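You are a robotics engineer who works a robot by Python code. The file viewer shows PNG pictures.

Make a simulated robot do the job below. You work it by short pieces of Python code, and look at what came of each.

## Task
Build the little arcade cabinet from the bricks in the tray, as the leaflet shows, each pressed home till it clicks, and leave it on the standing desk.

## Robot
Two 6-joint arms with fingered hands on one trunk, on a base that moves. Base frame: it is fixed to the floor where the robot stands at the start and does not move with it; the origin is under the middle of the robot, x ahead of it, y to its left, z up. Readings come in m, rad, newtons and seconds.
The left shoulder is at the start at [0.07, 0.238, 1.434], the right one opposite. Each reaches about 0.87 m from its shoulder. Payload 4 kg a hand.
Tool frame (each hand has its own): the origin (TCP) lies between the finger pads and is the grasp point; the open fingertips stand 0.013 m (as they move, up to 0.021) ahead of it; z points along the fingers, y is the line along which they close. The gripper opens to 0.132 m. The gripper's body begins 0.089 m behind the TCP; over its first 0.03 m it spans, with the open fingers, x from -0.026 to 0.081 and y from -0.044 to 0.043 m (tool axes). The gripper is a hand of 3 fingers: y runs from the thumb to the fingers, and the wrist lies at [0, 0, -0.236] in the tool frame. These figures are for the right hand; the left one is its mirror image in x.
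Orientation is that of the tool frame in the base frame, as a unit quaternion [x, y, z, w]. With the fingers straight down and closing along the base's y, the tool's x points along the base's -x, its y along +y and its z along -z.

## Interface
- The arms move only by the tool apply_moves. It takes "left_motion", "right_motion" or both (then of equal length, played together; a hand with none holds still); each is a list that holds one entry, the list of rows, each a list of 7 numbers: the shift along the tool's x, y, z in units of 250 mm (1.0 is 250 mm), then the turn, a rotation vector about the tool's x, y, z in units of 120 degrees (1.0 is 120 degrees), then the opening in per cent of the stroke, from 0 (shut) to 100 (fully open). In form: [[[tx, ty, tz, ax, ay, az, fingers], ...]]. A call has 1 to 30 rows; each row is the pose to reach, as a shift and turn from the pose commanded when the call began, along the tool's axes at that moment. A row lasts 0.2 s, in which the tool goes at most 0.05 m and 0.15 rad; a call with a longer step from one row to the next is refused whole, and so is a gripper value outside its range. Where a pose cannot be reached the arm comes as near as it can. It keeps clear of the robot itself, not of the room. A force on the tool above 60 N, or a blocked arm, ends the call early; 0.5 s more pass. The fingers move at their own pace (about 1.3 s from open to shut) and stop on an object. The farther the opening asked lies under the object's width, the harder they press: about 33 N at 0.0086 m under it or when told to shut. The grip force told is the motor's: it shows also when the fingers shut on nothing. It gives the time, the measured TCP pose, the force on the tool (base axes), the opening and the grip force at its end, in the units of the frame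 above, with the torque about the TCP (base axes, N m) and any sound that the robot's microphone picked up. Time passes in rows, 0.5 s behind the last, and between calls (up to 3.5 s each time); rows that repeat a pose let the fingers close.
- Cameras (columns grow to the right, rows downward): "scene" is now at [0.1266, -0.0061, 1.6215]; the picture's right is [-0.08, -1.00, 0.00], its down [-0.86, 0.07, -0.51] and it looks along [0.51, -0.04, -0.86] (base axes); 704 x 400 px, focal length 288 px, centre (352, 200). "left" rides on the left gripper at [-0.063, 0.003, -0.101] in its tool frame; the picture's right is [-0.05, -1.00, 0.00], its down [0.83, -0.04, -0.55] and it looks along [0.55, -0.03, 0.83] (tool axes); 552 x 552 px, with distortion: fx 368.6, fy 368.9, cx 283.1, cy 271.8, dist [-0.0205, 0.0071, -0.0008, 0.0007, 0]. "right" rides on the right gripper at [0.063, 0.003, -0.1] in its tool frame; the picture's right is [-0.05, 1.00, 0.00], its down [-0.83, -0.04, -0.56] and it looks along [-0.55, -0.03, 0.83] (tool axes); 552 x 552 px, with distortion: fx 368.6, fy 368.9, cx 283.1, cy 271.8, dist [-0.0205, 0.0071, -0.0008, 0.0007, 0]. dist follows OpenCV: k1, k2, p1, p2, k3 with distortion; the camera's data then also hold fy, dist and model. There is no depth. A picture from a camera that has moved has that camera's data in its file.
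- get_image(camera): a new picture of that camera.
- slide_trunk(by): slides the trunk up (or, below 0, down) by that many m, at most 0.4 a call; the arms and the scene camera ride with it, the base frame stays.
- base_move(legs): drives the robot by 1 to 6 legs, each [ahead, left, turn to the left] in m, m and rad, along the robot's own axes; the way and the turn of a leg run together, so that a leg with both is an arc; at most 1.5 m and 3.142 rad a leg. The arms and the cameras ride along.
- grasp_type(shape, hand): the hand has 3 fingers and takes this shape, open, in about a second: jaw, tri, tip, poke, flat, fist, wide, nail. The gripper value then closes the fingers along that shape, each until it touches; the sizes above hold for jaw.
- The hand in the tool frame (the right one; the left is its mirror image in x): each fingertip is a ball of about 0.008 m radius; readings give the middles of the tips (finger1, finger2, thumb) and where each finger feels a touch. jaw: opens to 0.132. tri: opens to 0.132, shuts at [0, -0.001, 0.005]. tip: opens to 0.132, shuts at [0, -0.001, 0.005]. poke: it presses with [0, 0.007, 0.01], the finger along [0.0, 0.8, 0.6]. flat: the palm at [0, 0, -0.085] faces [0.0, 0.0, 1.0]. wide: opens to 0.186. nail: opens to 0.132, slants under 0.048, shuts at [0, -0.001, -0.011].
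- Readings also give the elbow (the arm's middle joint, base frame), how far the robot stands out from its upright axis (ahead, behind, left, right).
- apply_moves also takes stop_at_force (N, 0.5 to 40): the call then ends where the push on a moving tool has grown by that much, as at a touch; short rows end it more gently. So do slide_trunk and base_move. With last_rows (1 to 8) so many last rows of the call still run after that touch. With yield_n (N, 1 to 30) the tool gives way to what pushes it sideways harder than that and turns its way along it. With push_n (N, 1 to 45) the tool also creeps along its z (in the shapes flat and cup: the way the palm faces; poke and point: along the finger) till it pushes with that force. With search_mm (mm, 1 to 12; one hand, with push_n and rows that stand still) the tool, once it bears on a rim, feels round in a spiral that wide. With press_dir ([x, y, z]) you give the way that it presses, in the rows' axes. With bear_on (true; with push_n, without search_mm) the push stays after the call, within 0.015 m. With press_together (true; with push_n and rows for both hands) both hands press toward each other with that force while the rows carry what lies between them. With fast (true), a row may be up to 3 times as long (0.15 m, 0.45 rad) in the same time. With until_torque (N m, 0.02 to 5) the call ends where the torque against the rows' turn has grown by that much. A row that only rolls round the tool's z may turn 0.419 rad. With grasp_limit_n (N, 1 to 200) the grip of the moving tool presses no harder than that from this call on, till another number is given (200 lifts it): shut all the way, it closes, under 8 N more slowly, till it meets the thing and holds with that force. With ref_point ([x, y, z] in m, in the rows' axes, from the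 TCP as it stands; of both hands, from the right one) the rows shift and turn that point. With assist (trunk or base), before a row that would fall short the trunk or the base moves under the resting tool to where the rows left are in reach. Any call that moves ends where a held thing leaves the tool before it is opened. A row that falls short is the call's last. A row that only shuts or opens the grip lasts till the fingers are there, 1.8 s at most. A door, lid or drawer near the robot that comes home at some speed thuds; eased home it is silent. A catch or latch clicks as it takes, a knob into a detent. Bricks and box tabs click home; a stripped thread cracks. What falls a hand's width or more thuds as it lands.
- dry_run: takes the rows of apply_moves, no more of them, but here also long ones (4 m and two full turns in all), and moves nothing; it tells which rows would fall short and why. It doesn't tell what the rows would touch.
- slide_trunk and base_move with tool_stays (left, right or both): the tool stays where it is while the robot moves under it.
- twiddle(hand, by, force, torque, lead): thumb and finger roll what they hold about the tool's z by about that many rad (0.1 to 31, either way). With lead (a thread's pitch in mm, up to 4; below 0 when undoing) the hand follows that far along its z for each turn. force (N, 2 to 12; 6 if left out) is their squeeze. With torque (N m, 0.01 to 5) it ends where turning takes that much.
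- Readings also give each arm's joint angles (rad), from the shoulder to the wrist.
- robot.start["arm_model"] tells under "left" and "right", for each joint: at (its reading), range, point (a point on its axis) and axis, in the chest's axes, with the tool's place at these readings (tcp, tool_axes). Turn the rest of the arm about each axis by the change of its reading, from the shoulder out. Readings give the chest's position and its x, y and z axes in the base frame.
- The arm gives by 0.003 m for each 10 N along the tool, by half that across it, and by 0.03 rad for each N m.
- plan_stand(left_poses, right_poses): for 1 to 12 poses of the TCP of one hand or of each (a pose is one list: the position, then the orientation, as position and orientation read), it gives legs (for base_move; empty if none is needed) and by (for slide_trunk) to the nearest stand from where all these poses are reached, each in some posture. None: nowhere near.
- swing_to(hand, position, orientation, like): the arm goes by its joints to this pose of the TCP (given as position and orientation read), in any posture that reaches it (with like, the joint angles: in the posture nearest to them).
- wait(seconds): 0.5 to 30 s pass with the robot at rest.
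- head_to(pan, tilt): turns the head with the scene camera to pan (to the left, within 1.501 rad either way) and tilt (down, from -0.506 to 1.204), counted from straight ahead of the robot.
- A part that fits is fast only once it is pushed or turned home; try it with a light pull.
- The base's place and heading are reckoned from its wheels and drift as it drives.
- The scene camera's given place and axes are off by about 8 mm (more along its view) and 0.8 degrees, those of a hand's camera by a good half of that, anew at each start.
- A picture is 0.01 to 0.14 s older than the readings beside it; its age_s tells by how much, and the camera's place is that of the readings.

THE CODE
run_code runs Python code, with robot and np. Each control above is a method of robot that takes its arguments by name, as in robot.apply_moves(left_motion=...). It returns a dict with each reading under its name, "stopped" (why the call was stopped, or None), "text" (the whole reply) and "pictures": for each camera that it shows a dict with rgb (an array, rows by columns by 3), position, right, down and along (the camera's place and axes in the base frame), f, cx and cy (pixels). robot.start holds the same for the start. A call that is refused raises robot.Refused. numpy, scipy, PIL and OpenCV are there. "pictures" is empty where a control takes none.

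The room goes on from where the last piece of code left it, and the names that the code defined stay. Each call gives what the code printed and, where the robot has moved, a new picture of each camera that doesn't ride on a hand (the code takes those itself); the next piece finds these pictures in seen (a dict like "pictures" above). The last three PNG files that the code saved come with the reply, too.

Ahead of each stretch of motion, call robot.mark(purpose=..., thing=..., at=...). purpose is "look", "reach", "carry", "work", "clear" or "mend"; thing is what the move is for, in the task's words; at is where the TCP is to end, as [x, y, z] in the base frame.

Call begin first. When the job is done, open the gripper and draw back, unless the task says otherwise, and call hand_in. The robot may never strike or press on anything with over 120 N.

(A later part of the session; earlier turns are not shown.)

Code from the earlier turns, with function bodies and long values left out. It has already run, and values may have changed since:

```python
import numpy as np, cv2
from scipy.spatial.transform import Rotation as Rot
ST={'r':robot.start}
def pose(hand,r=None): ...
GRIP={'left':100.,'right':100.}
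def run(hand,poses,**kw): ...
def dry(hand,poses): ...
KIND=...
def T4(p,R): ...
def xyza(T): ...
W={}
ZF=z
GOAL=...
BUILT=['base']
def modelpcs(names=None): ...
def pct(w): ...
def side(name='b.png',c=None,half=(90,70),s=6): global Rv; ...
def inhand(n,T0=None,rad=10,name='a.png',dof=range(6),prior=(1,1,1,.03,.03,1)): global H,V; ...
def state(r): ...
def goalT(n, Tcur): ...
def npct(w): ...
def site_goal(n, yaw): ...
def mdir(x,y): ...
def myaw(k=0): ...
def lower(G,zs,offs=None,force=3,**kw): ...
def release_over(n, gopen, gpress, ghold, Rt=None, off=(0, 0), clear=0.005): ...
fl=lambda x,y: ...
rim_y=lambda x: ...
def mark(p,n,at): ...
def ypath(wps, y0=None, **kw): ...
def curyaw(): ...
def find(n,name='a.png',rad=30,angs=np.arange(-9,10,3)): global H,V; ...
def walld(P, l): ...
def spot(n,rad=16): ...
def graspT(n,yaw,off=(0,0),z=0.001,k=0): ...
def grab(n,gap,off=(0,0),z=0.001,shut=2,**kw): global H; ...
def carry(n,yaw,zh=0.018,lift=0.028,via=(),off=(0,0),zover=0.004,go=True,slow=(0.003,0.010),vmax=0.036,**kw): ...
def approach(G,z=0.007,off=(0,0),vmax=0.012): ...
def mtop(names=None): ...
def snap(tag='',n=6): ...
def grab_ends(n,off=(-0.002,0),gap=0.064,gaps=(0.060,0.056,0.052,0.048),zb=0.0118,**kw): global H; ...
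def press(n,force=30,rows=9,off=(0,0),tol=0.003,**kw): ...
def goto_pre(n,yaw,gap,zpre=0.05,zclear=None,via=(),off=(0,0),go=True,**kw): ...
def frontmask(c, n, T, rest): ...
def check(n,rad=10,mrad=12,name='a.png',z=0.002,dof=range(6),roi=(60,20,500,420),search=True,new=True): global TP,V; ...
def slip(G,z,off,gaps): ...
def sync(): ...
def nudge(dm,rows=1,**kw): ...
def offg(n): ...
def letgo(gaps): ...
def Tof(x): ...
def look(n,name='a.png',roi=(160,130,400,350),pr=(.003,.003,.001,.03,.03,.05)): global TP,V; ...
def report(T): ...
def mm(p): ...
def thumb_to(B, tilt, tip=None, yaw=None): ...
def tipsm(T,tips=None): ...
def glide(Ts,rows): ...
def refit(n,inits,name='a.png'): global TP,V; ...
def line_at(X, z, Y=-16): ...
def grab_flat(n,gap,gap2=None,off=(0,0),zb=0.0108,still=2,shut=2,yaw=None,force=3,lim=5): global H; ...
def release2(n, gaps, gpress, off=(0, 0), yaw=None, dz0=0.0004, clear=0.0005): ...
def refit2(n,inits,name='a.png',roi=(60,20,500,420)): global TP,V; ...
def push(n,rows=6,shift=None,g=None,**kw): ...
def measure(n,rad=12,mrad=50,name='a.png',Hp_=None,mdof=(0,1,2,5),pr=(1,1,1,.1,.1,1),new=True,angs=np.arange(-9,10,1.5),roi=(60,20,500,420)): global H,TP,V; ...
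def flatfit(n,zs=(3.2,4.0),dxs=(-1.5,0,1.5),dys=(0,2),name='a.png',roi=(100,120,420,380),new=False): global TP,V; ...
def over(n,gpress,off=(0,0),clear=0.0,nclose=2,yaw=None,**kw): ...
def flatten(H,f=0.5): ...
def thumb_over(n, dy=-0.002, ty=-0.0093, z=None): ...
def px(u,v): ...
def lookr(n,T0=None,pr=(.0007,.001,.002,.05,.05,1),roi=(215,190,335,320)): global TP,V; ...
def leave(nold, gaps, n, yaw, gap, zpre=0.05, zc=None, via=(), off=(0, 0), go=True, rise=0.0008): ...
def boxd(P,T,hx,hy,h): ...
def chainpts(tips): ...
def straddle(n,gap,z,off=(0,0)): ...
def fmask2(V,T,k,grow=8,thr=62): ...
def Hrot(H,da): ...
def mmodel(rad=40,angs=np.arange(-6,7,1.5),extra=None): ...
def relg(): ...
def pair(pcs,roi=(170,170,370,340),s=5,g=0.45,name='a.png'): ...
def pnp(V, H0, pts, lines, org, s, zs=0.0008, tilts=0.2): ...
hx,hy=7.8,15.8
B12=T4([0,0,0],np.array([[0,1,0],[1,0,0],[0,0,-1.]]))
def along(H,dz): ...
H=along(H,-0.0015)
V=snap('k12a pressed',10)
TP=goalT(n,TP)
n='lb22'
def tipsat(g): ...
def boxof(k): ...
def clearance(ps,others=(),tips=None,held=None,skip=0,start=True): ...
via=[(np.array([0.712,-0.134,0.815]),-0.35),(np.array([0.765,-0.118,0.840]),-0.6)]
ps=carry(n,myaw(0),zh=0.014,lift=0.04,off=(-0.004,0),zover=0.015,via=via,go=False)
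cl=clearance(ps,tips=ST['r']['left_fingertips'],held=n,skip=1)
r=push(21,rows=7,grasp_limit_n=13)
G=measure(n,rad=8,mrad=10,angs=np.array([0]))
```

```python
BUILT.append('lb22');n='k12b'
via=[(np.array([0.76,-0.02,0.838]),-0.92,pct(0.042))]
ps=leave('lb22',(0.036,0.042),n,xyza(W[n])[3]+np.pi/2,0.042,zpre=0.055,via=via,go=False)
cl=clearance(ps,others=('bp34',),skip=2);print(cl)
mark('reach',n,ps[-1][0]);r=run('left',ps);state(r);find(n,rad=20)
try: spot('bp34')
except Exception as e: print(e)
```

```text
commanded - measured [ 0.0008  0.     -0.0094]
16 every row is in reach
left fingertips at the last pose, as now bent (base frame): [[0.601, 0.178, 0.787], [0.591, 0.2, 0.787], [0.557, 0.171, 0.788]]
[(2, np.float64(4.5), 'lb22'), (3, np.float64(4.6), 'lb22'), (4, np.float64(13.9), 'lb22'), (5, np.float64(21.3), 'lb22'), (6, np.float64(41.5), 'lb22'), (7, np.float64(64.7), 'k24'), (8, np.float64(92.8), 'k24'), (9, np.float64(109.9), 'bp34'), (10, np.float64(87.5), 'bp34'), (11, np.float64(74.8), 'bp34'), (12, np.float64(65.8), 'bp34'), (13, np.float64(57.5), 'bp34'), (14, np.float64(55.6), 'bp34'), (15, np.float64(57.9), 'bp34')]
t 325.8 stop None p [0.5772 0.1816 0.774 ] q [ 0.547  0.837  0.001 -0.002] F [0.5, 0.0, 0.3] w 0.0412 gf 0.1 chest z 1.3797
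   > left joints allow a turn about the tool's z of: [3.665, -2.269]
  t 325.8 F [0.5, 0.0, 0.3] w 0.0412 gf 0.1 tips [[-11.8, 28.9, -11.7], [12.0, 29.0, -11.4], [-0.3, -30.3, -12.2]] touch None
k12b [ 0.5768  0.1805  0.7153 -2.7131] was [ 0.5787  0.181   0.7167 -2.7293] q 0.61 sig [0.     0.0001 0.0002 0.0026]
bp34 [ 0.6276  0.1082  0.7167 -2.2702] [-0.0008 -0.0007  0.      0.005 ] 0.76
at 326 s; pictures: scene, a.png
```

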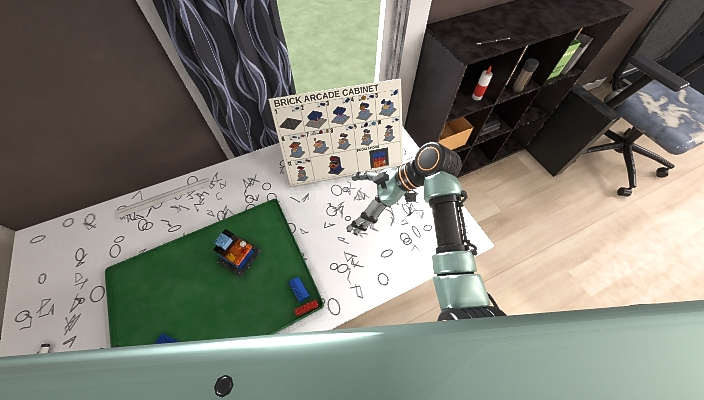

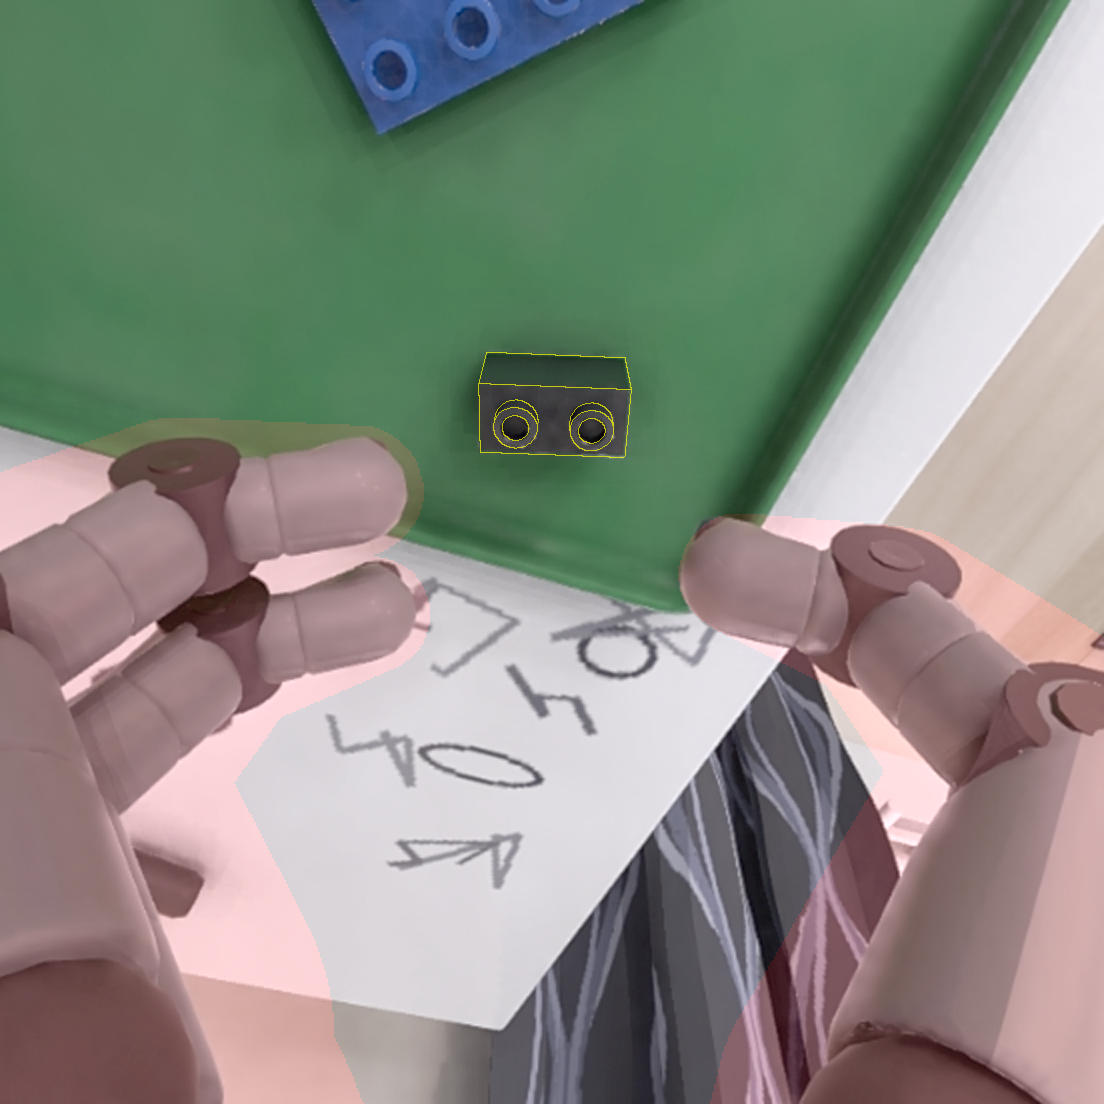

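```python
r=straddle(n,0.035,W[n][2,3]+0.0151-ZF,off=(-0.0012,0))
T=inhand(n,prior=(1,1,1,.01,.01,1))
```

```text
t 327.3 stop None p [0.5795 0.1769 0.7308] q [ 0.542  0.84  -0.001 -0.002] F [-1.0, 0.5, -0.8] w 0.0342 gf 0.1 chest z 1.3797
   > left joints allow a turn about the tool's z of: [3.491, -2.443]
  t 327.3 F [-1.0, 0.5, -0.8] w 0.0342 gf 0.1 tips [[-11.4, 26.6, -10.2], [12.8, 26.1, -10.5], [0.4, -25.8, -11.9]] touch None
in tool [ 0.0016 -0.0004  0.0146] tilt [-0.0146 -0.0151] yaw -1.572 world [ 0.5774  0.18    0.7179 -2.7222] q 0.53
at 327 s; pictures: scene, a.png
```

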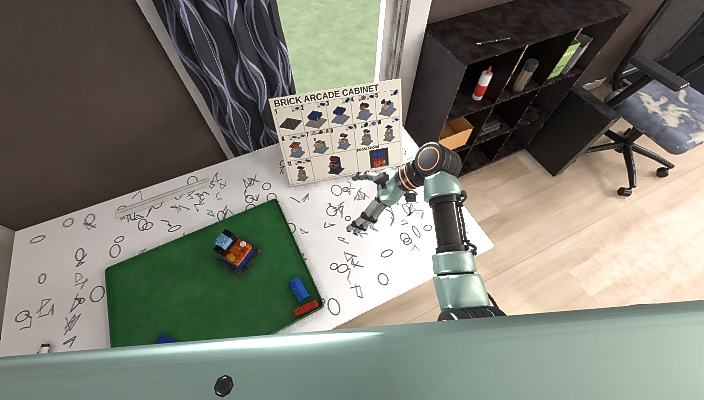

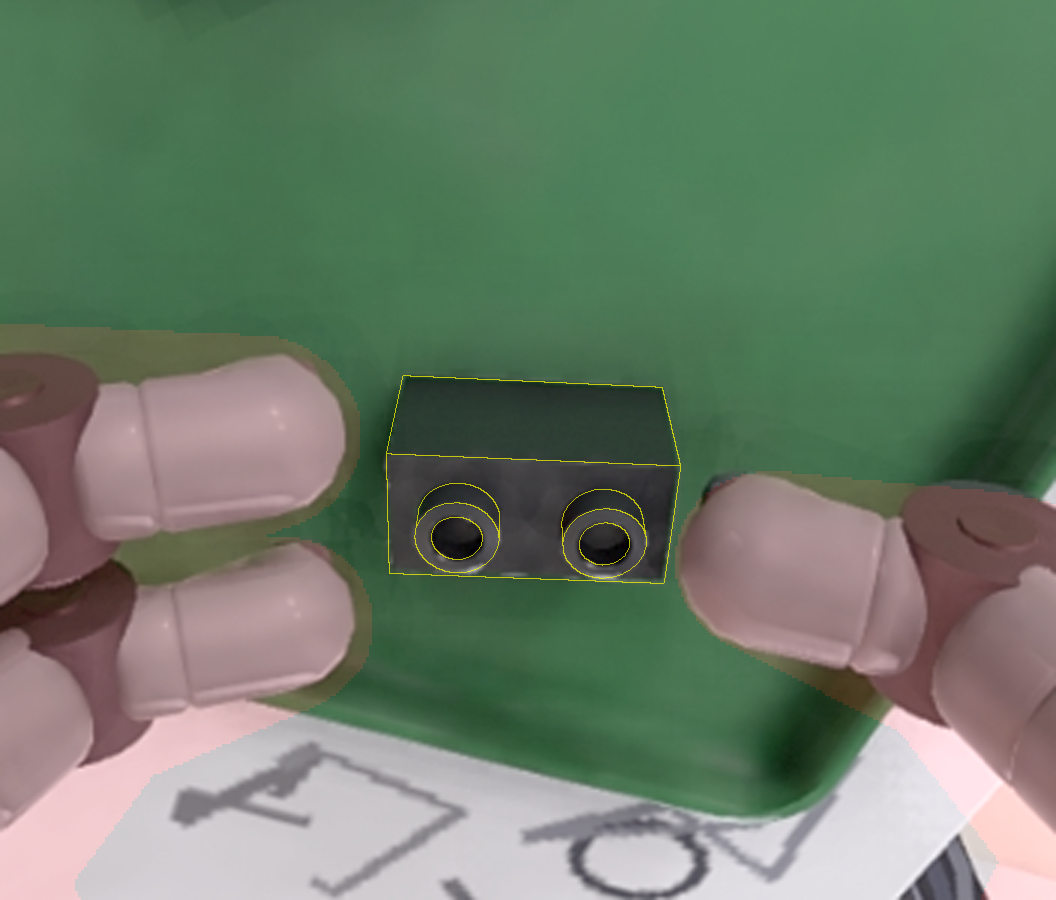

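```python
p0,R0_=pose('left');p1=p0+R0_@np.array([-0.0007,0,0.0012])
r=run('left',[(p1,R0_,pct(0.031)),(p1,R0_,pct(0.0225)),(p1,R0_,pct(0.0225))],grasp_limit_n=5);state(r)
T=inhand(n,T0=T,prior=(1,1,1,.03,.03,1))
```

```text
t 328.7 stop None p [0.5813 0.1775 0.7288] q [ 0.542  0.84  -0.001 -0.002] F [-0.1, -0.4, 1.4] w 0.0235 gf 4.4 chest z 1.3797
   > left_mean force: [0.36, 0.15, 0.08]
   > left_touch: [-, [0.0074, 0.0149, -0.003], [0.0035, -0.0149, -0.0038]]
   > right_mean force: [-0.35, 0.37, 0.16]
   > left joints allow a turn about the tool's z of: [3.491, -2.443]
  t 328.7 F [-0.1, -0.4, 1.4] w 0.0235 gf 4.4 tips [[-12.0, 17.4, -12.7], [12.1, 19.7, -10.9], [0.4, -22.3, -12.7]] touch [None, [0.0074, 0.0149, -0.003], [0.0035, -0.0149, -0.0038]]
in tool [0.0023 0.0006 0.0133] tilt [-0.0132 -0.0119] yaw -1.5676 world [ 0.5791  0.1794  0.7169 -2.7163] q 0.49
at 329 s; pictures: scene, a.png
```

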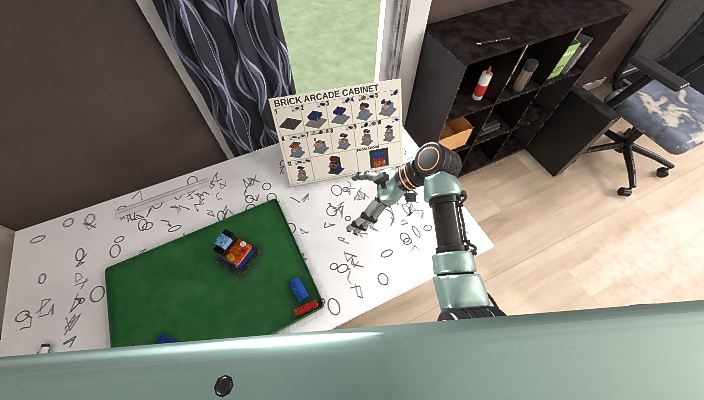

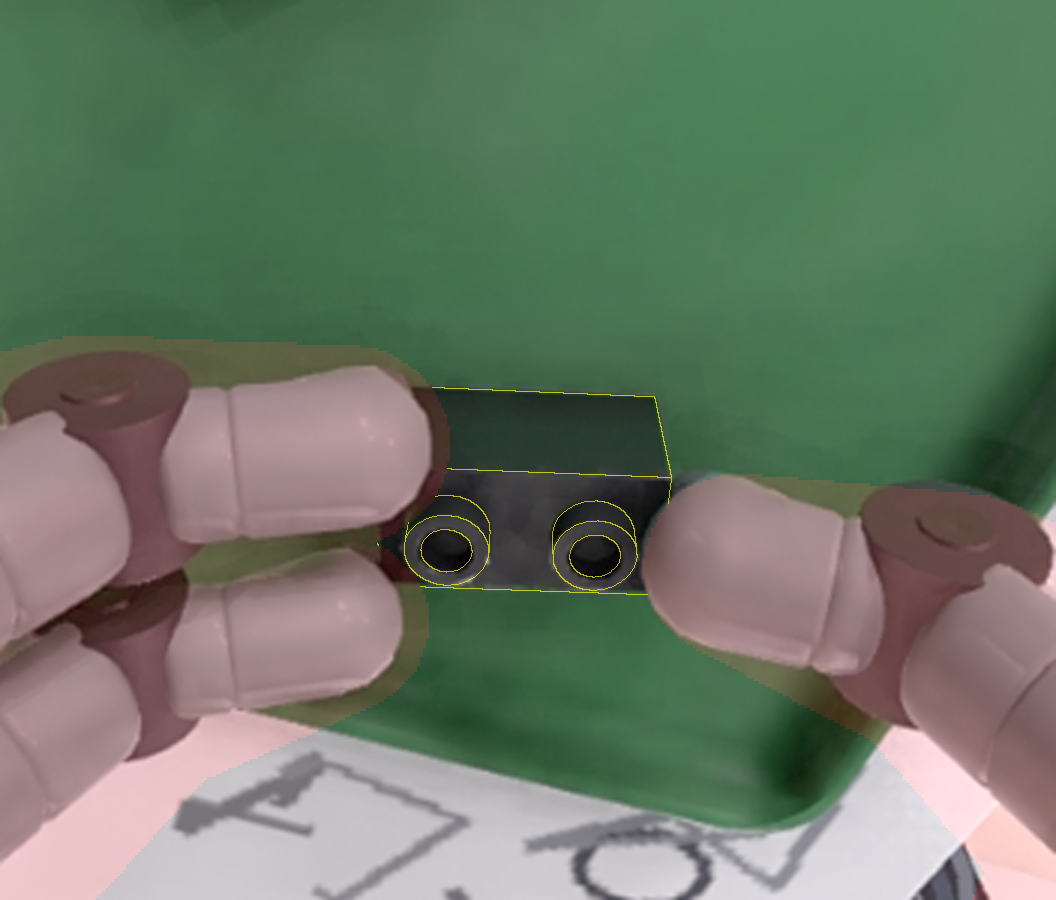

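```python
p0=pose('left')[0];pt=np.array([0.806,-0.080,0.839])
via=[(np.array([*(p0+(pt-p0)*0.25)[:2],0.785]),-1.07),(np.array([*(p0+(pt-p0)*0.68)[:2],0.838]),-0.93)]
ps=carry(n,myaw(0),zh=0.013,lift=0.03,off=(-0.005,0),zover=0.004,via=via,vmax=0.032,go=False)
cl=clearance(ps,others=('bp34',),tips=ST['r']['left_fingertips'],held=n,skip=1);print([(a,float(b),c_) for a,b,c_ in cl])
if 'short' not in dry('left',ps) and min(c_[1] for c_ in cl[:-2])>5:
    mark('carry',n,(site_goal(n,myaw(0))@np.linalg.inv(H))[:3,3]);r=run('left',ps);state(r)
    G=measure(n,rad=6,mrad=30,pr=(.001,.001,.001,.05,.05,1));side('b.png',half=(48,36),s=10);pair(modelpcs()+[(KIND[n],TP)],name='c.png')
```

```text
16 every row is in reach
left fingertips at the last pose, as now bent (base frame): [[0.831, -0.077, 0.844], [0.817, -0.057, 0.842], [0.794, -0.094, 0.844]] [ 0.8088 -0.0814  0.8322] -0.8370874149575754
[(1, 37.9, 'bp34'), (2, 41.9, 'bp34'), (3, 37.2, 'bp34'), (4, 32.1, 'bp34'), (5, 37.4, 'bp34'), (6, 46.6, 'bp34'), (7, 56.9, 'bp34'), (8, 72.8, 'bp34'), (9, 96.1, 'bp34'), (10, 103.6, 'k24'), (11, 78.0, 'k24'), (12, 52.7, 'k24'), (13, 25.6, 'k24'), (14, 11.9, 'k24'), (15, 5.0, 'lb22')]
t 332.9 stop None p [ 0.8114 -0.0788  0.8331] q [ 0.405  0.914 -0.005  0.006] F [0.5, 0.3, 1.0] w 0.0224 gf 0.7 chest z 1.3784
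   > left_touch: [-, [0.0086, 0.0147, -0.0031], [0.0057, -0.0161, -0.0039]]
   > left joints allow a turn about the tool's z of: [4.014, -1.92]
  t 332.9 F [0.5, 0.3, 1.0] w 0.0224 gf 0.7 tips [[-12.0, 17.0, -11.7], [11.6, 18.8, -10.7], [0.4, -22.3, -12.7]] touch [None, [0.0086, 0.0147, -0.0031], [0.0057, -0.0161, -0.0039]]
held: in tool [-0.0011  0.0015  0.0114] tilt [ 0.1062 -0.0446] q 0.36 ['k12a', 'lb22']
model [ 0.8159 -0.1123  0.7166 -0.8359] moved [ 0.0007 -0.0005  0.0003 -0.002 ] q 0.64
piece vs goal (model axes) mm [-2.93  2.85 14.99] rot [ 0.0412 -0.1228 -0.0206]
at 333 s; pictures: scene, a.png, b.png, c.png
```

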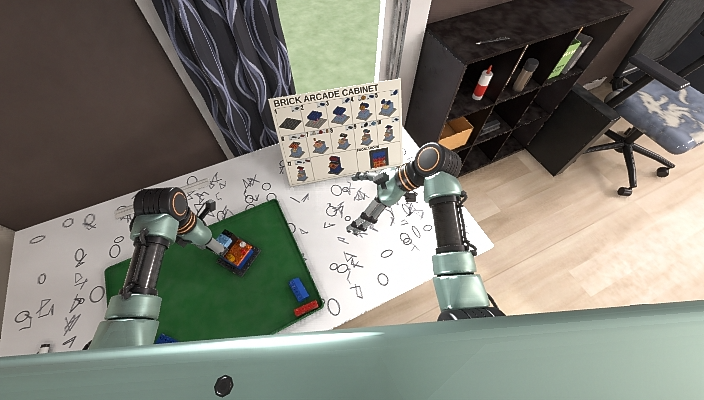

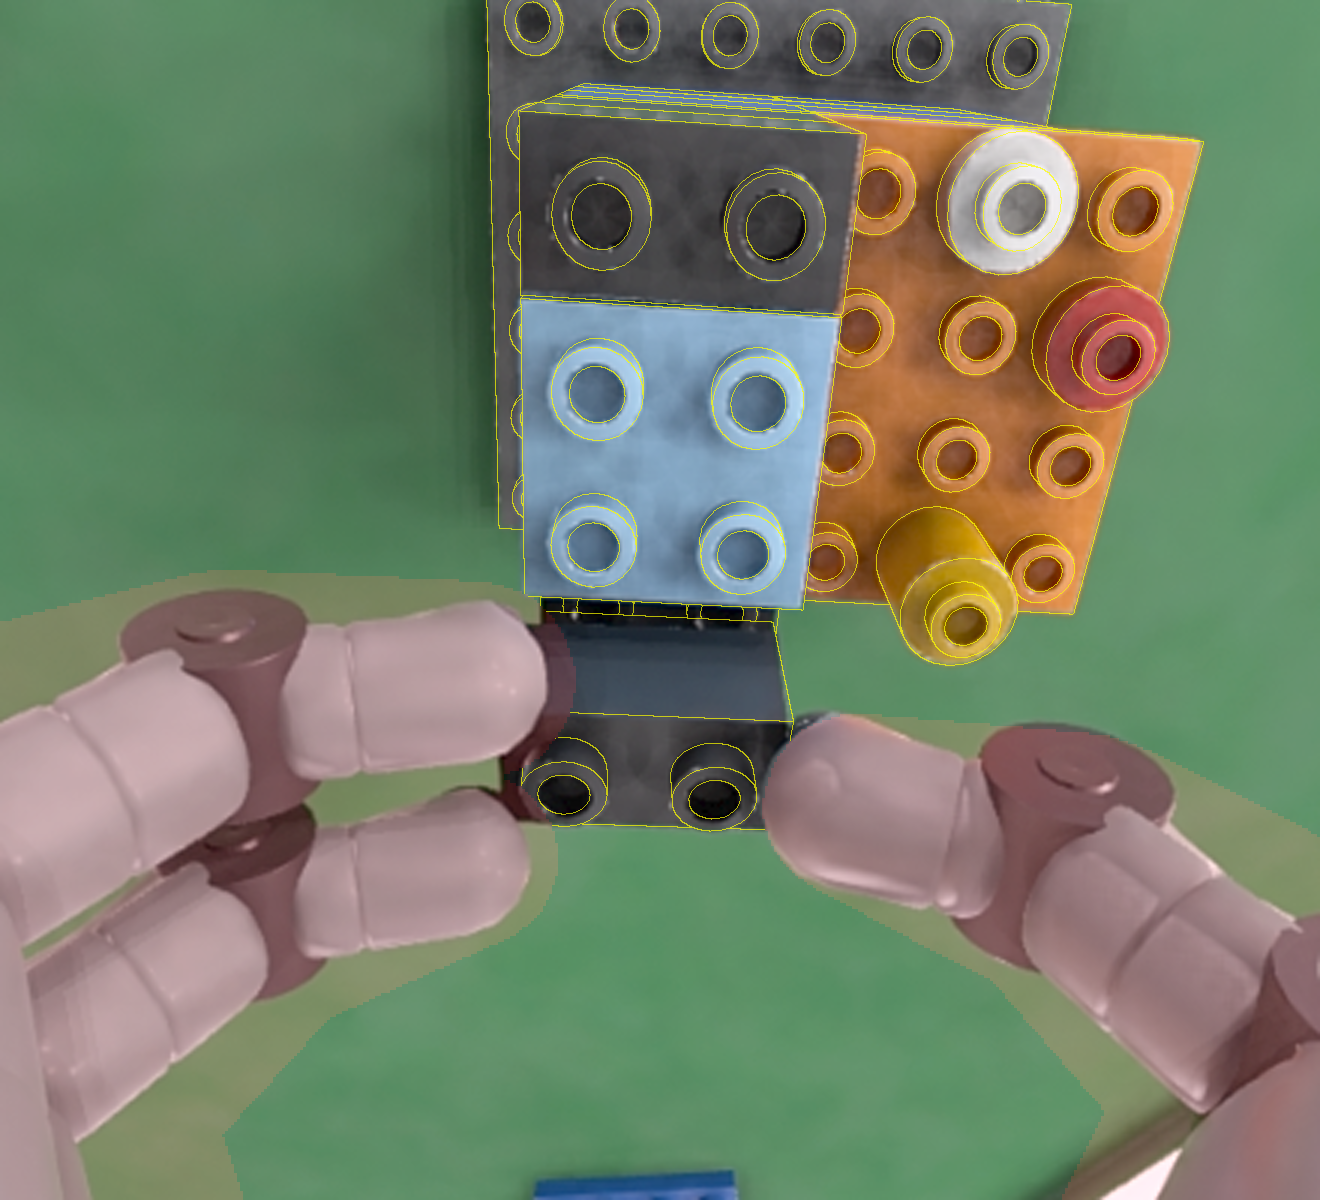

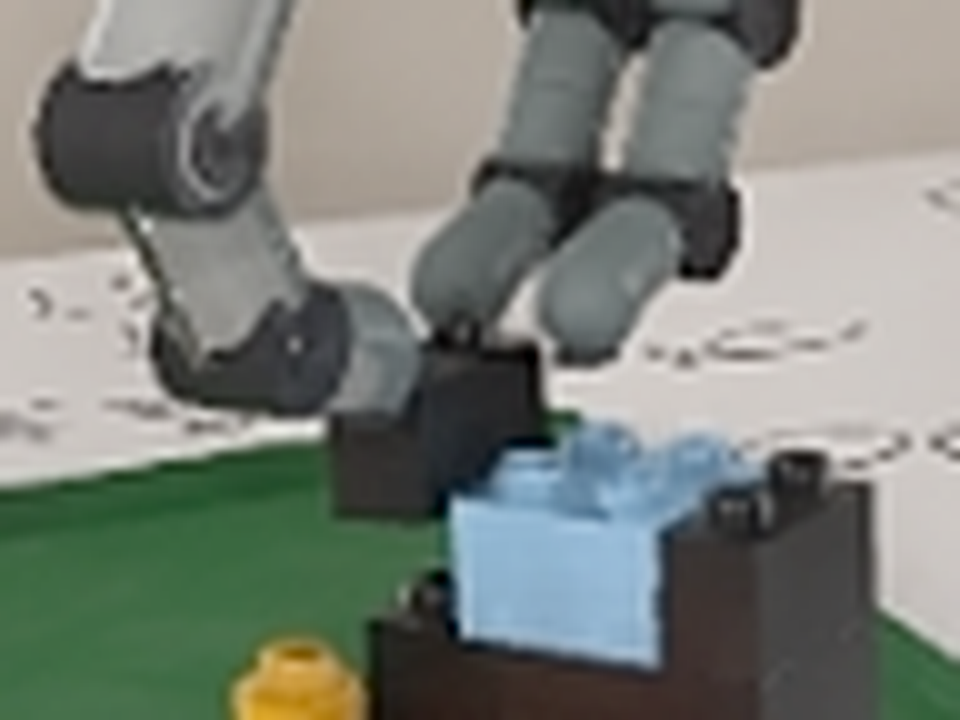

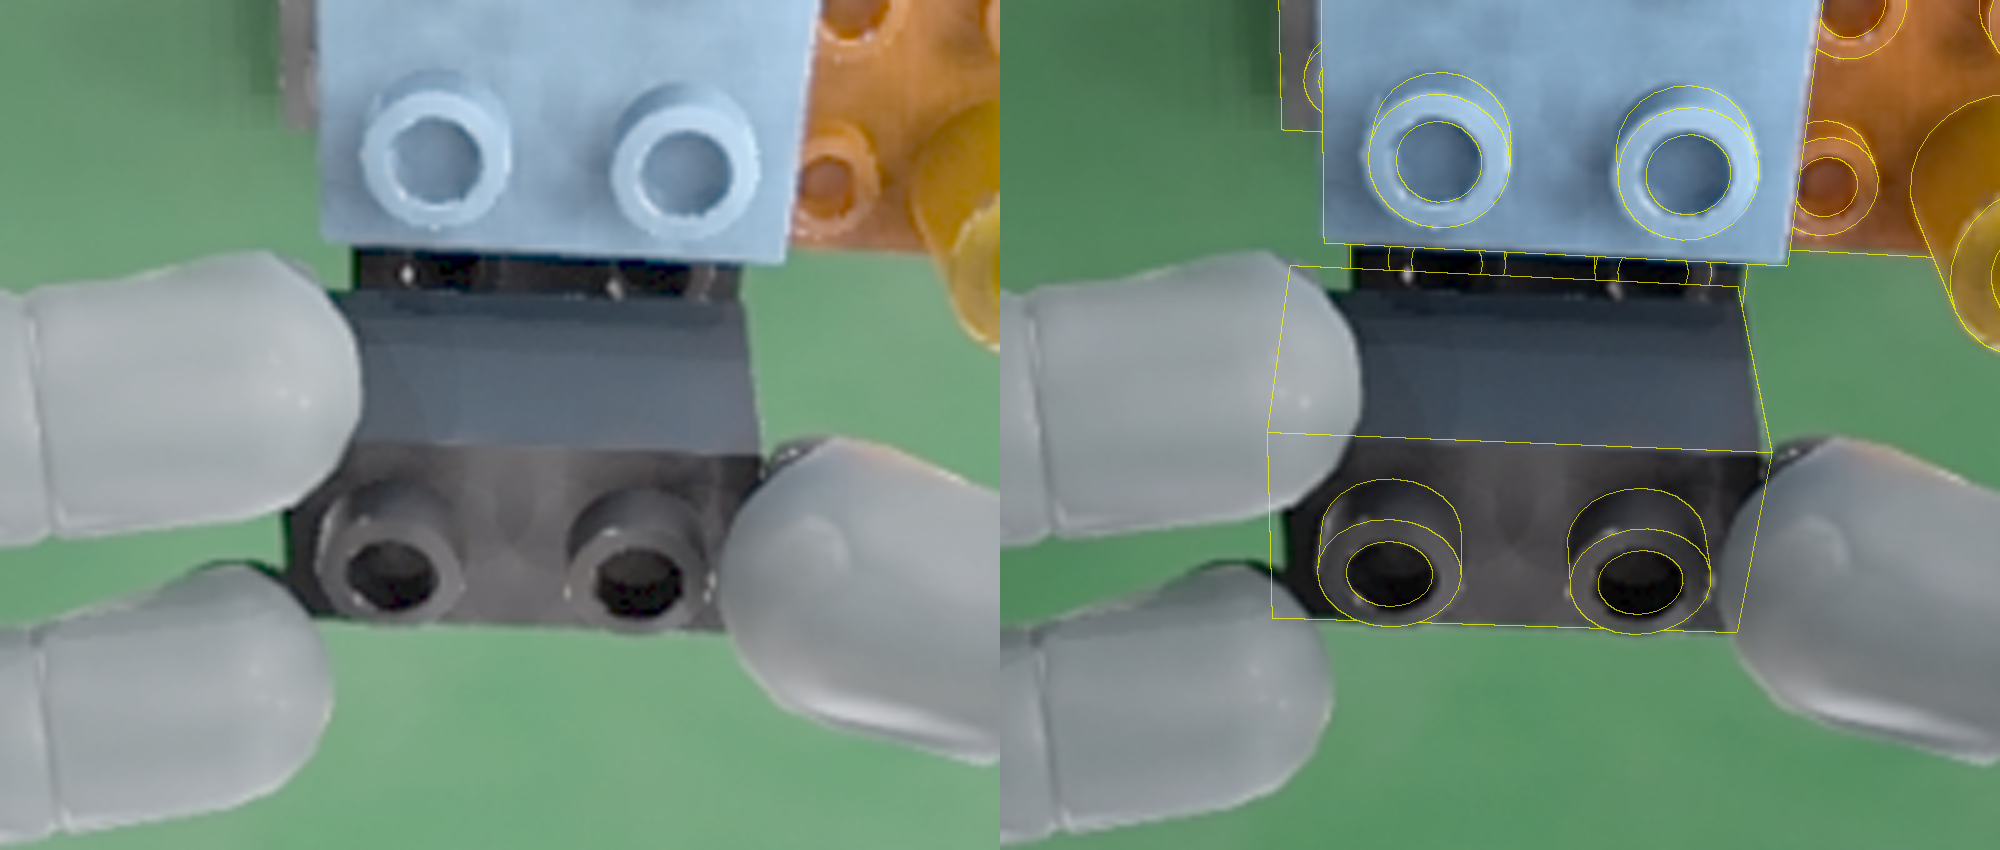

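```python
pts=[((0,-8,-23.2),(640,582)),((0,8,-23.2),(392,575)),((-hx,-hy,0),(741,302)),((-hx,-hy,-19.2),(763,456))]
lines=[((hx,-hy,-19.2),(hx,hy,-19.2),p) for p in((330,620),(720,632))]+[((-hx,-hy,0),(-hx,hy,0),p) for p in((340,293),(550,297))]+[((-hx,-hy,-19.2),(-hx,hy,-19.2),(370,441))]+[((-hx,hy,-19.2),(hx,hy,-19.2),p) for p in((285,515),(287,560))]
Tn=pnp(V,T4([0.0023,0.0006,0.0133],np.eye(3)),pts,lines,(170,170),5,zs=0.0005)
H=Tn@B12;TP=V['tool']@H;relg();pair(modelpcs()+[(KIND[n],TP)]);Gm=GOAL[n];print(tipsm(V['tool']))
```

```text
pnp [ 0.0021  0.0002  0.0144  0.0054 -0.0573 -0.0254] res [-0.4 -0.   1.2  0.   0.7  0.1  0.5 -1.2  1.6  1.2 -1.3 -0.3  0.2 -1.2 -0.6  2.3  0.  -0.3]
piece vs goal [-6.13  1.52 11.94] rot [-0.0105 -0.0742  0.0262]
[[-16.5, 34.5, 38.2], [-40.1, 36.3, 36.8], [-28.9, -4.8, 39.2]]
at 333 s; pictures: a.png
```

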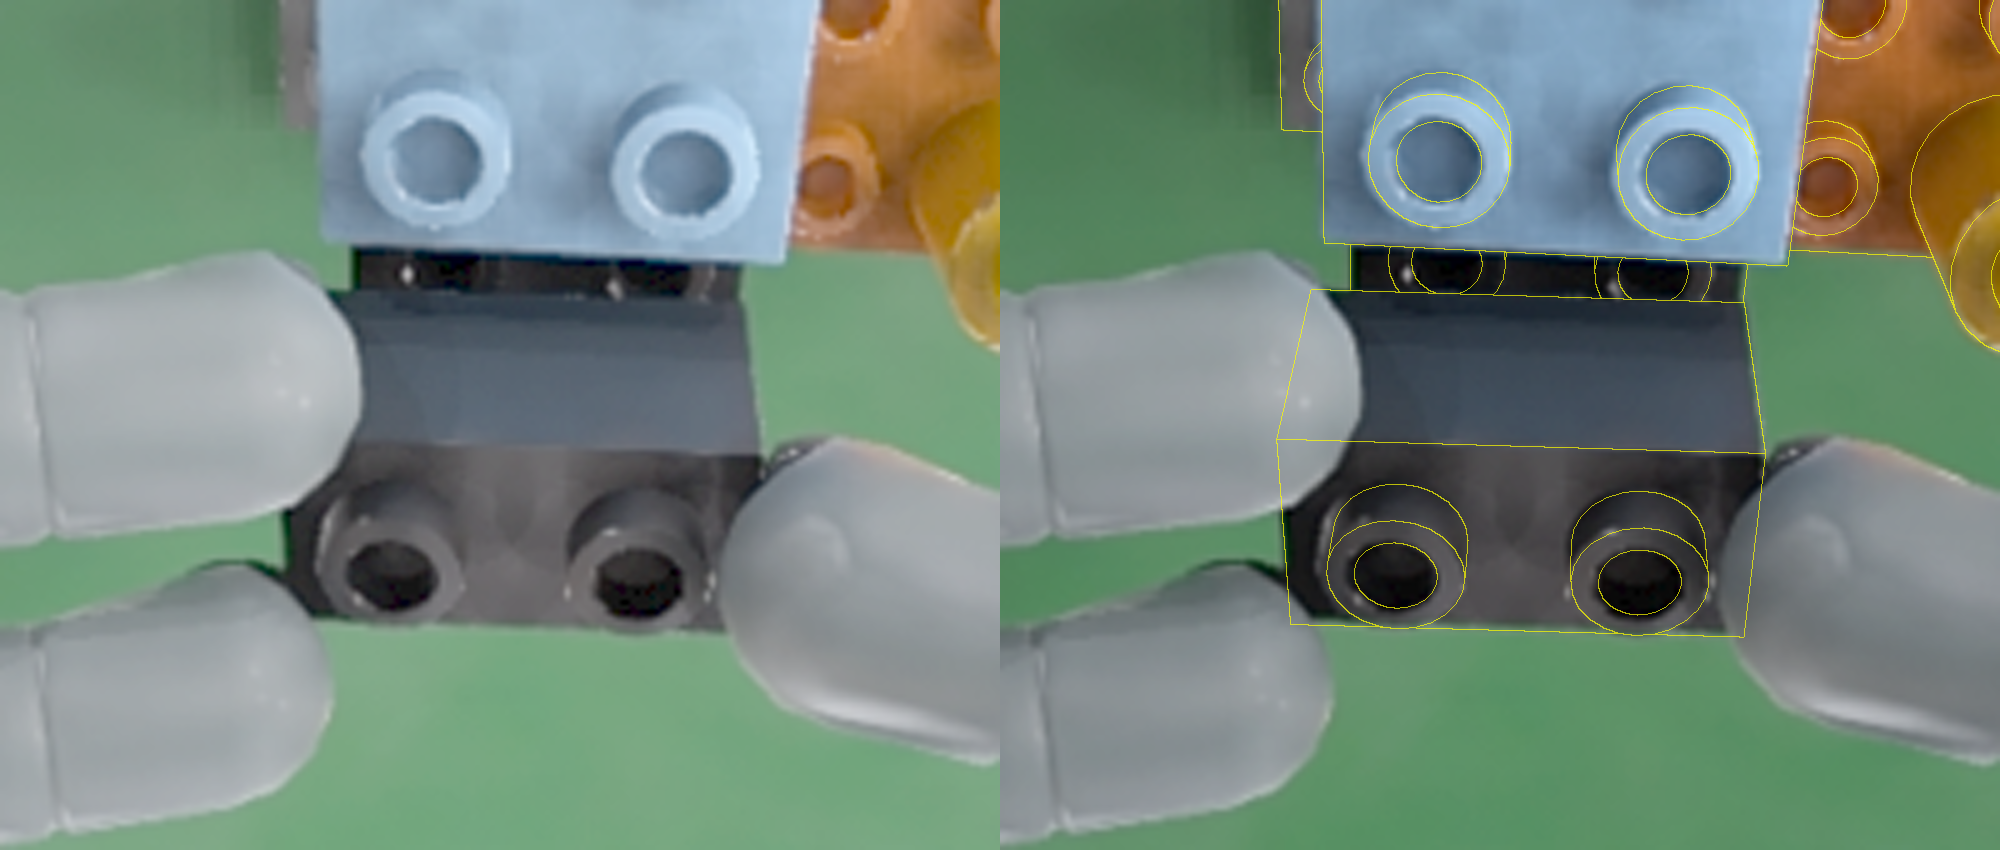

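```python
H=along(H,-0.001);Htrue=H.copy();TP=V['tool']@H;relg();G=goalT(n,TP)
def partial(H,f):
    z=H[:3,2];ax=np.cross(z,[0,0,-1.]);return T4(H[:3,3],Rot.from_rotvec(ax*f).as_matrix()@H[:3,:3])
H=partial(Htrue,0.6)
r=lower(G,[0.0105,0.008,0.0066,0.0060],offs=[(-0.004,0.0006),(-0.002,0),(-0.001,0),(-0.0008,0)],force=1.5)
V=snap('k12b near',10);H=Htrue;mmodel(0);TP=V['tool']@H;relg();pair(modelpcs()+[(KIND[n],TP)]);side('b.png',half=(48,36),s=10);print(tipsm(V['tool']))
```

```text
piece vs goal [-5.51  1.54 12.95] rot [-0.0105 -0.0742  0.0262]
t 334.0 stop None p [ 0.8129 -0.0841  0.825 ] q [ 0.416  0.909  0.004 -0.011] F [-0.3, 0.2, 0.5] w 0.0224 gf 0.7 chest z 1.3784
   > left_touch: [[-0.0148, 0.0123, -0.0032], [0.0078, 0.0153, -0.0027], [0.0048, -0.0165, -0.0047]]
   > left joints allow a turn about the tool's z of: [3.84, -1.92]
  t 334.0 F [-0.3, 0.2, 0.5] w 0.0224 gf 0.7 tips [[-12.0, 17.0, -11.7], [11.6, 18.8, -10.7], [0.4, -22.3, -12.7]] touch [[-0.0148, 0.0123, -0.0032], [0.0078, 0.0153, -0.0027], [0.0048, -0.0165, -0.0047]]
model [ 0.8163 -0.1116  0.7175 -0.837 ] moved [ 0.0004  0.0007  0.0009 -0.0011] q 0.58
piece vs goal [-0.81 -0.1   6.  ] rot [-0.01   -0.0359  0.0056]
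[[-10.5, 32.6, 30.8], [-34.1, 34.8, 30.3], [-23.6, -6.5, 32.2]]
at 334 s; pictures: scene, a.png, b.png
```

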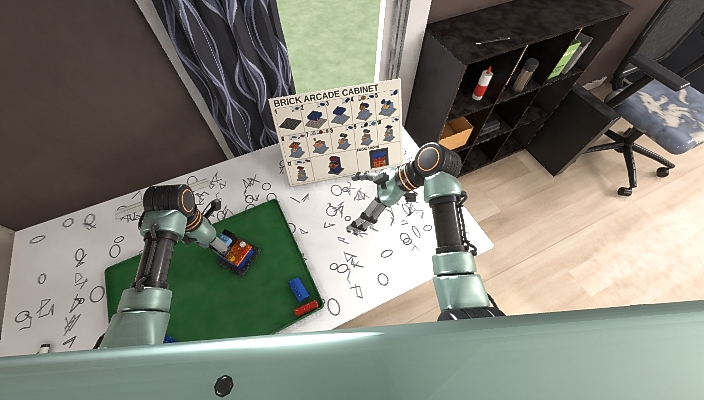

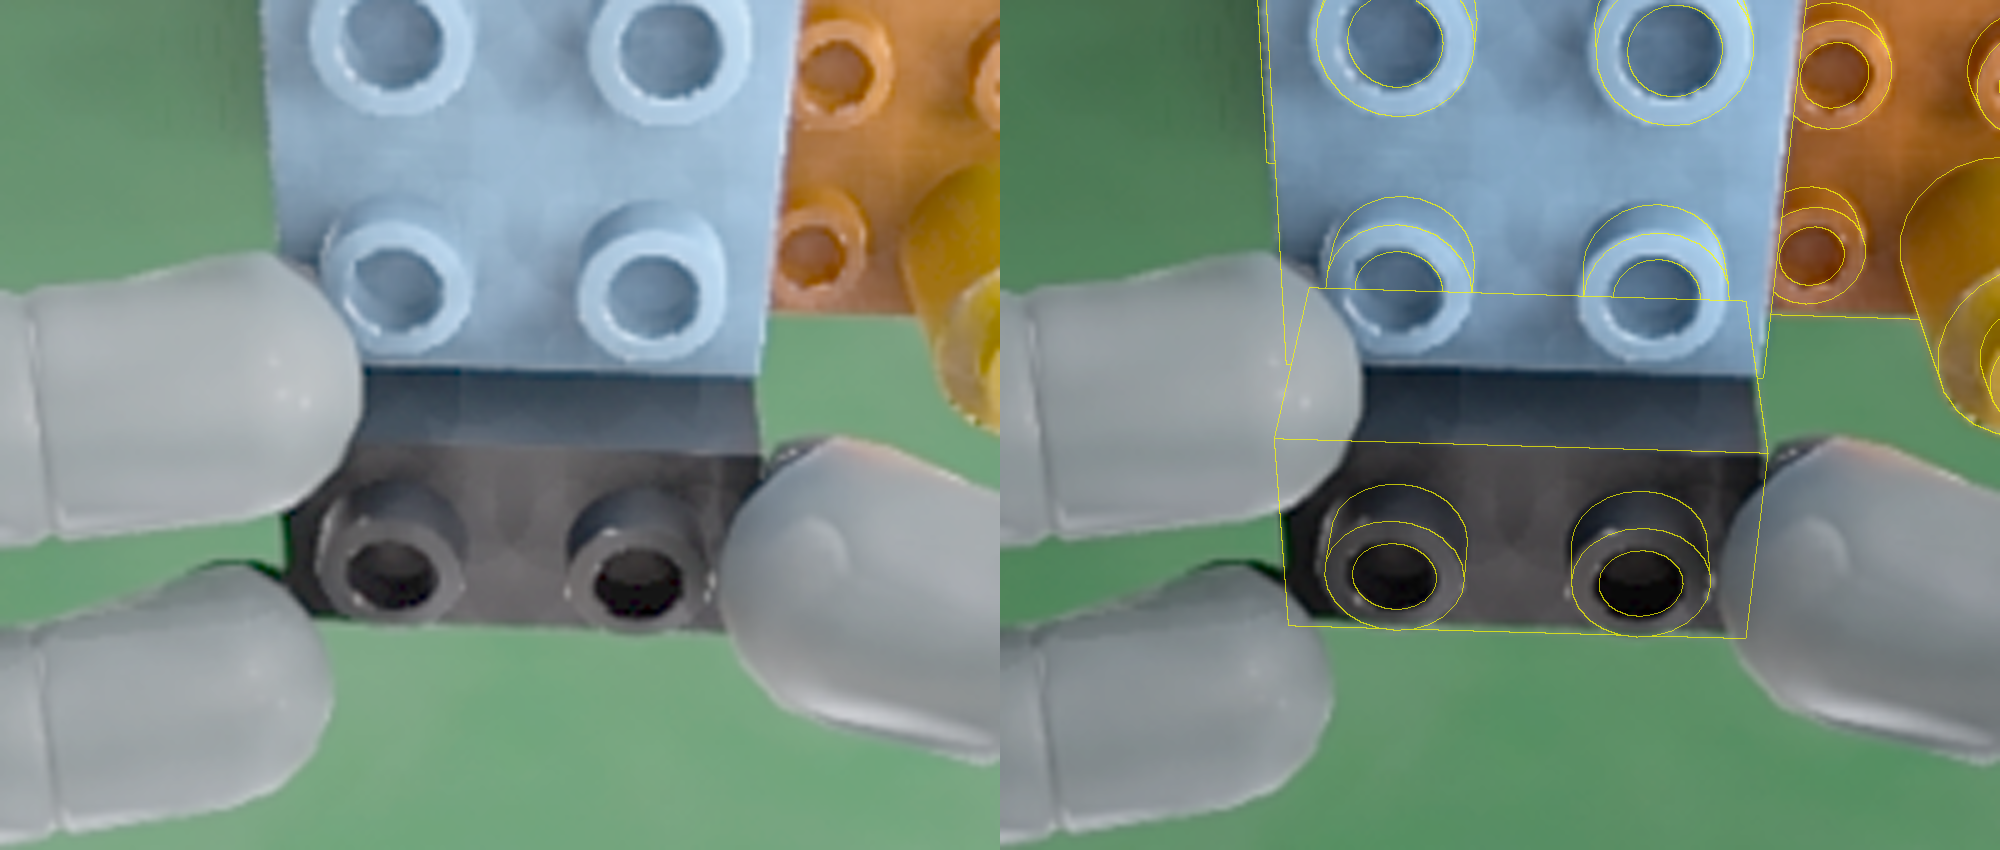

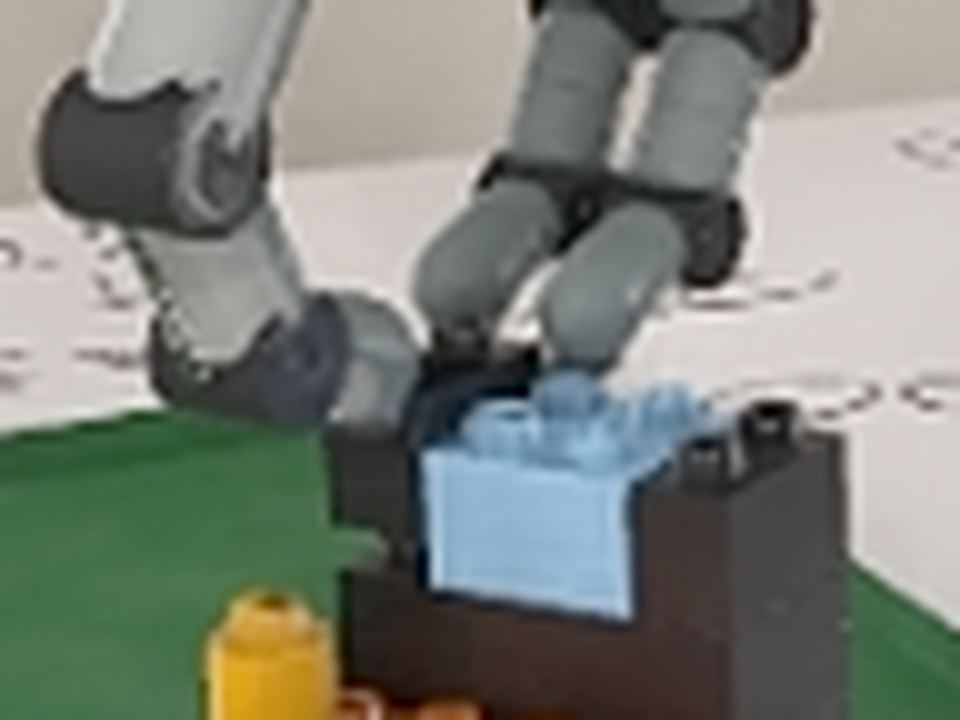

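```python
p0,R0_=pose('left')
r=run('left',[(p0+mdir(x,0)+[0,0,-z],R0_,GRIP['left']) for x,z in((0.0004,0.0014),(0.0007,0.0028),(0.0007,0.004))],stop_at_force=6);state(r)
V=snap('k12b set',10);mmodel(0);TP=V['tool']@H;relg();pair(modelpcs()+[(KIND[n],TP)]);side('b.png',half=(48,36),s=10);print(tipsm(V['tool']))
```

```text
t 335.0 stop None p [ 0.8137 -0.0843  0.8221] q [ 0.416  0.909  0.005 -0.011] F [-0.5, 0.6, 2.3] w 0.0227 gf 0.5 chest z 1.3784
   > left_touch: [[-0.0126, 0.0122, -0.0059], [0.0099, 0.0153, -0.0033], [0.0032, -0.0164, -0.004]]
   > left joints allow a turn about the tool's z of: [3.84, -1.92]
  t 335.0 F [-0.5, 0.6, 2.3] w 0.0227 gf 0.5 tips [[-11.8, 18.1, -11.3], [11.6, 18.8, -10.7], [0.4, -22.3, -12.7]] touch [[-0.0126, 0.0122, -0.0059], [0.0099, 0.0153, -0.0033], [0.0032, -0.0164, -0.004]]
model [ 0.8149 -0.1115  0.7171 -0.8342] moved [-0.0015  0.0001 -0.0005  0.0028] q 0.58
piece vs goal [-0.6   0.45  2.58] rot [-0.0088 -0.0358  0.0045]
[[-10.4, 34.2, 27.0], [-33.8, 35.4, 26.9], [-23.4, -6.0, 28.8]]
at 335 s; pictures: scene, a.png, b.png
```

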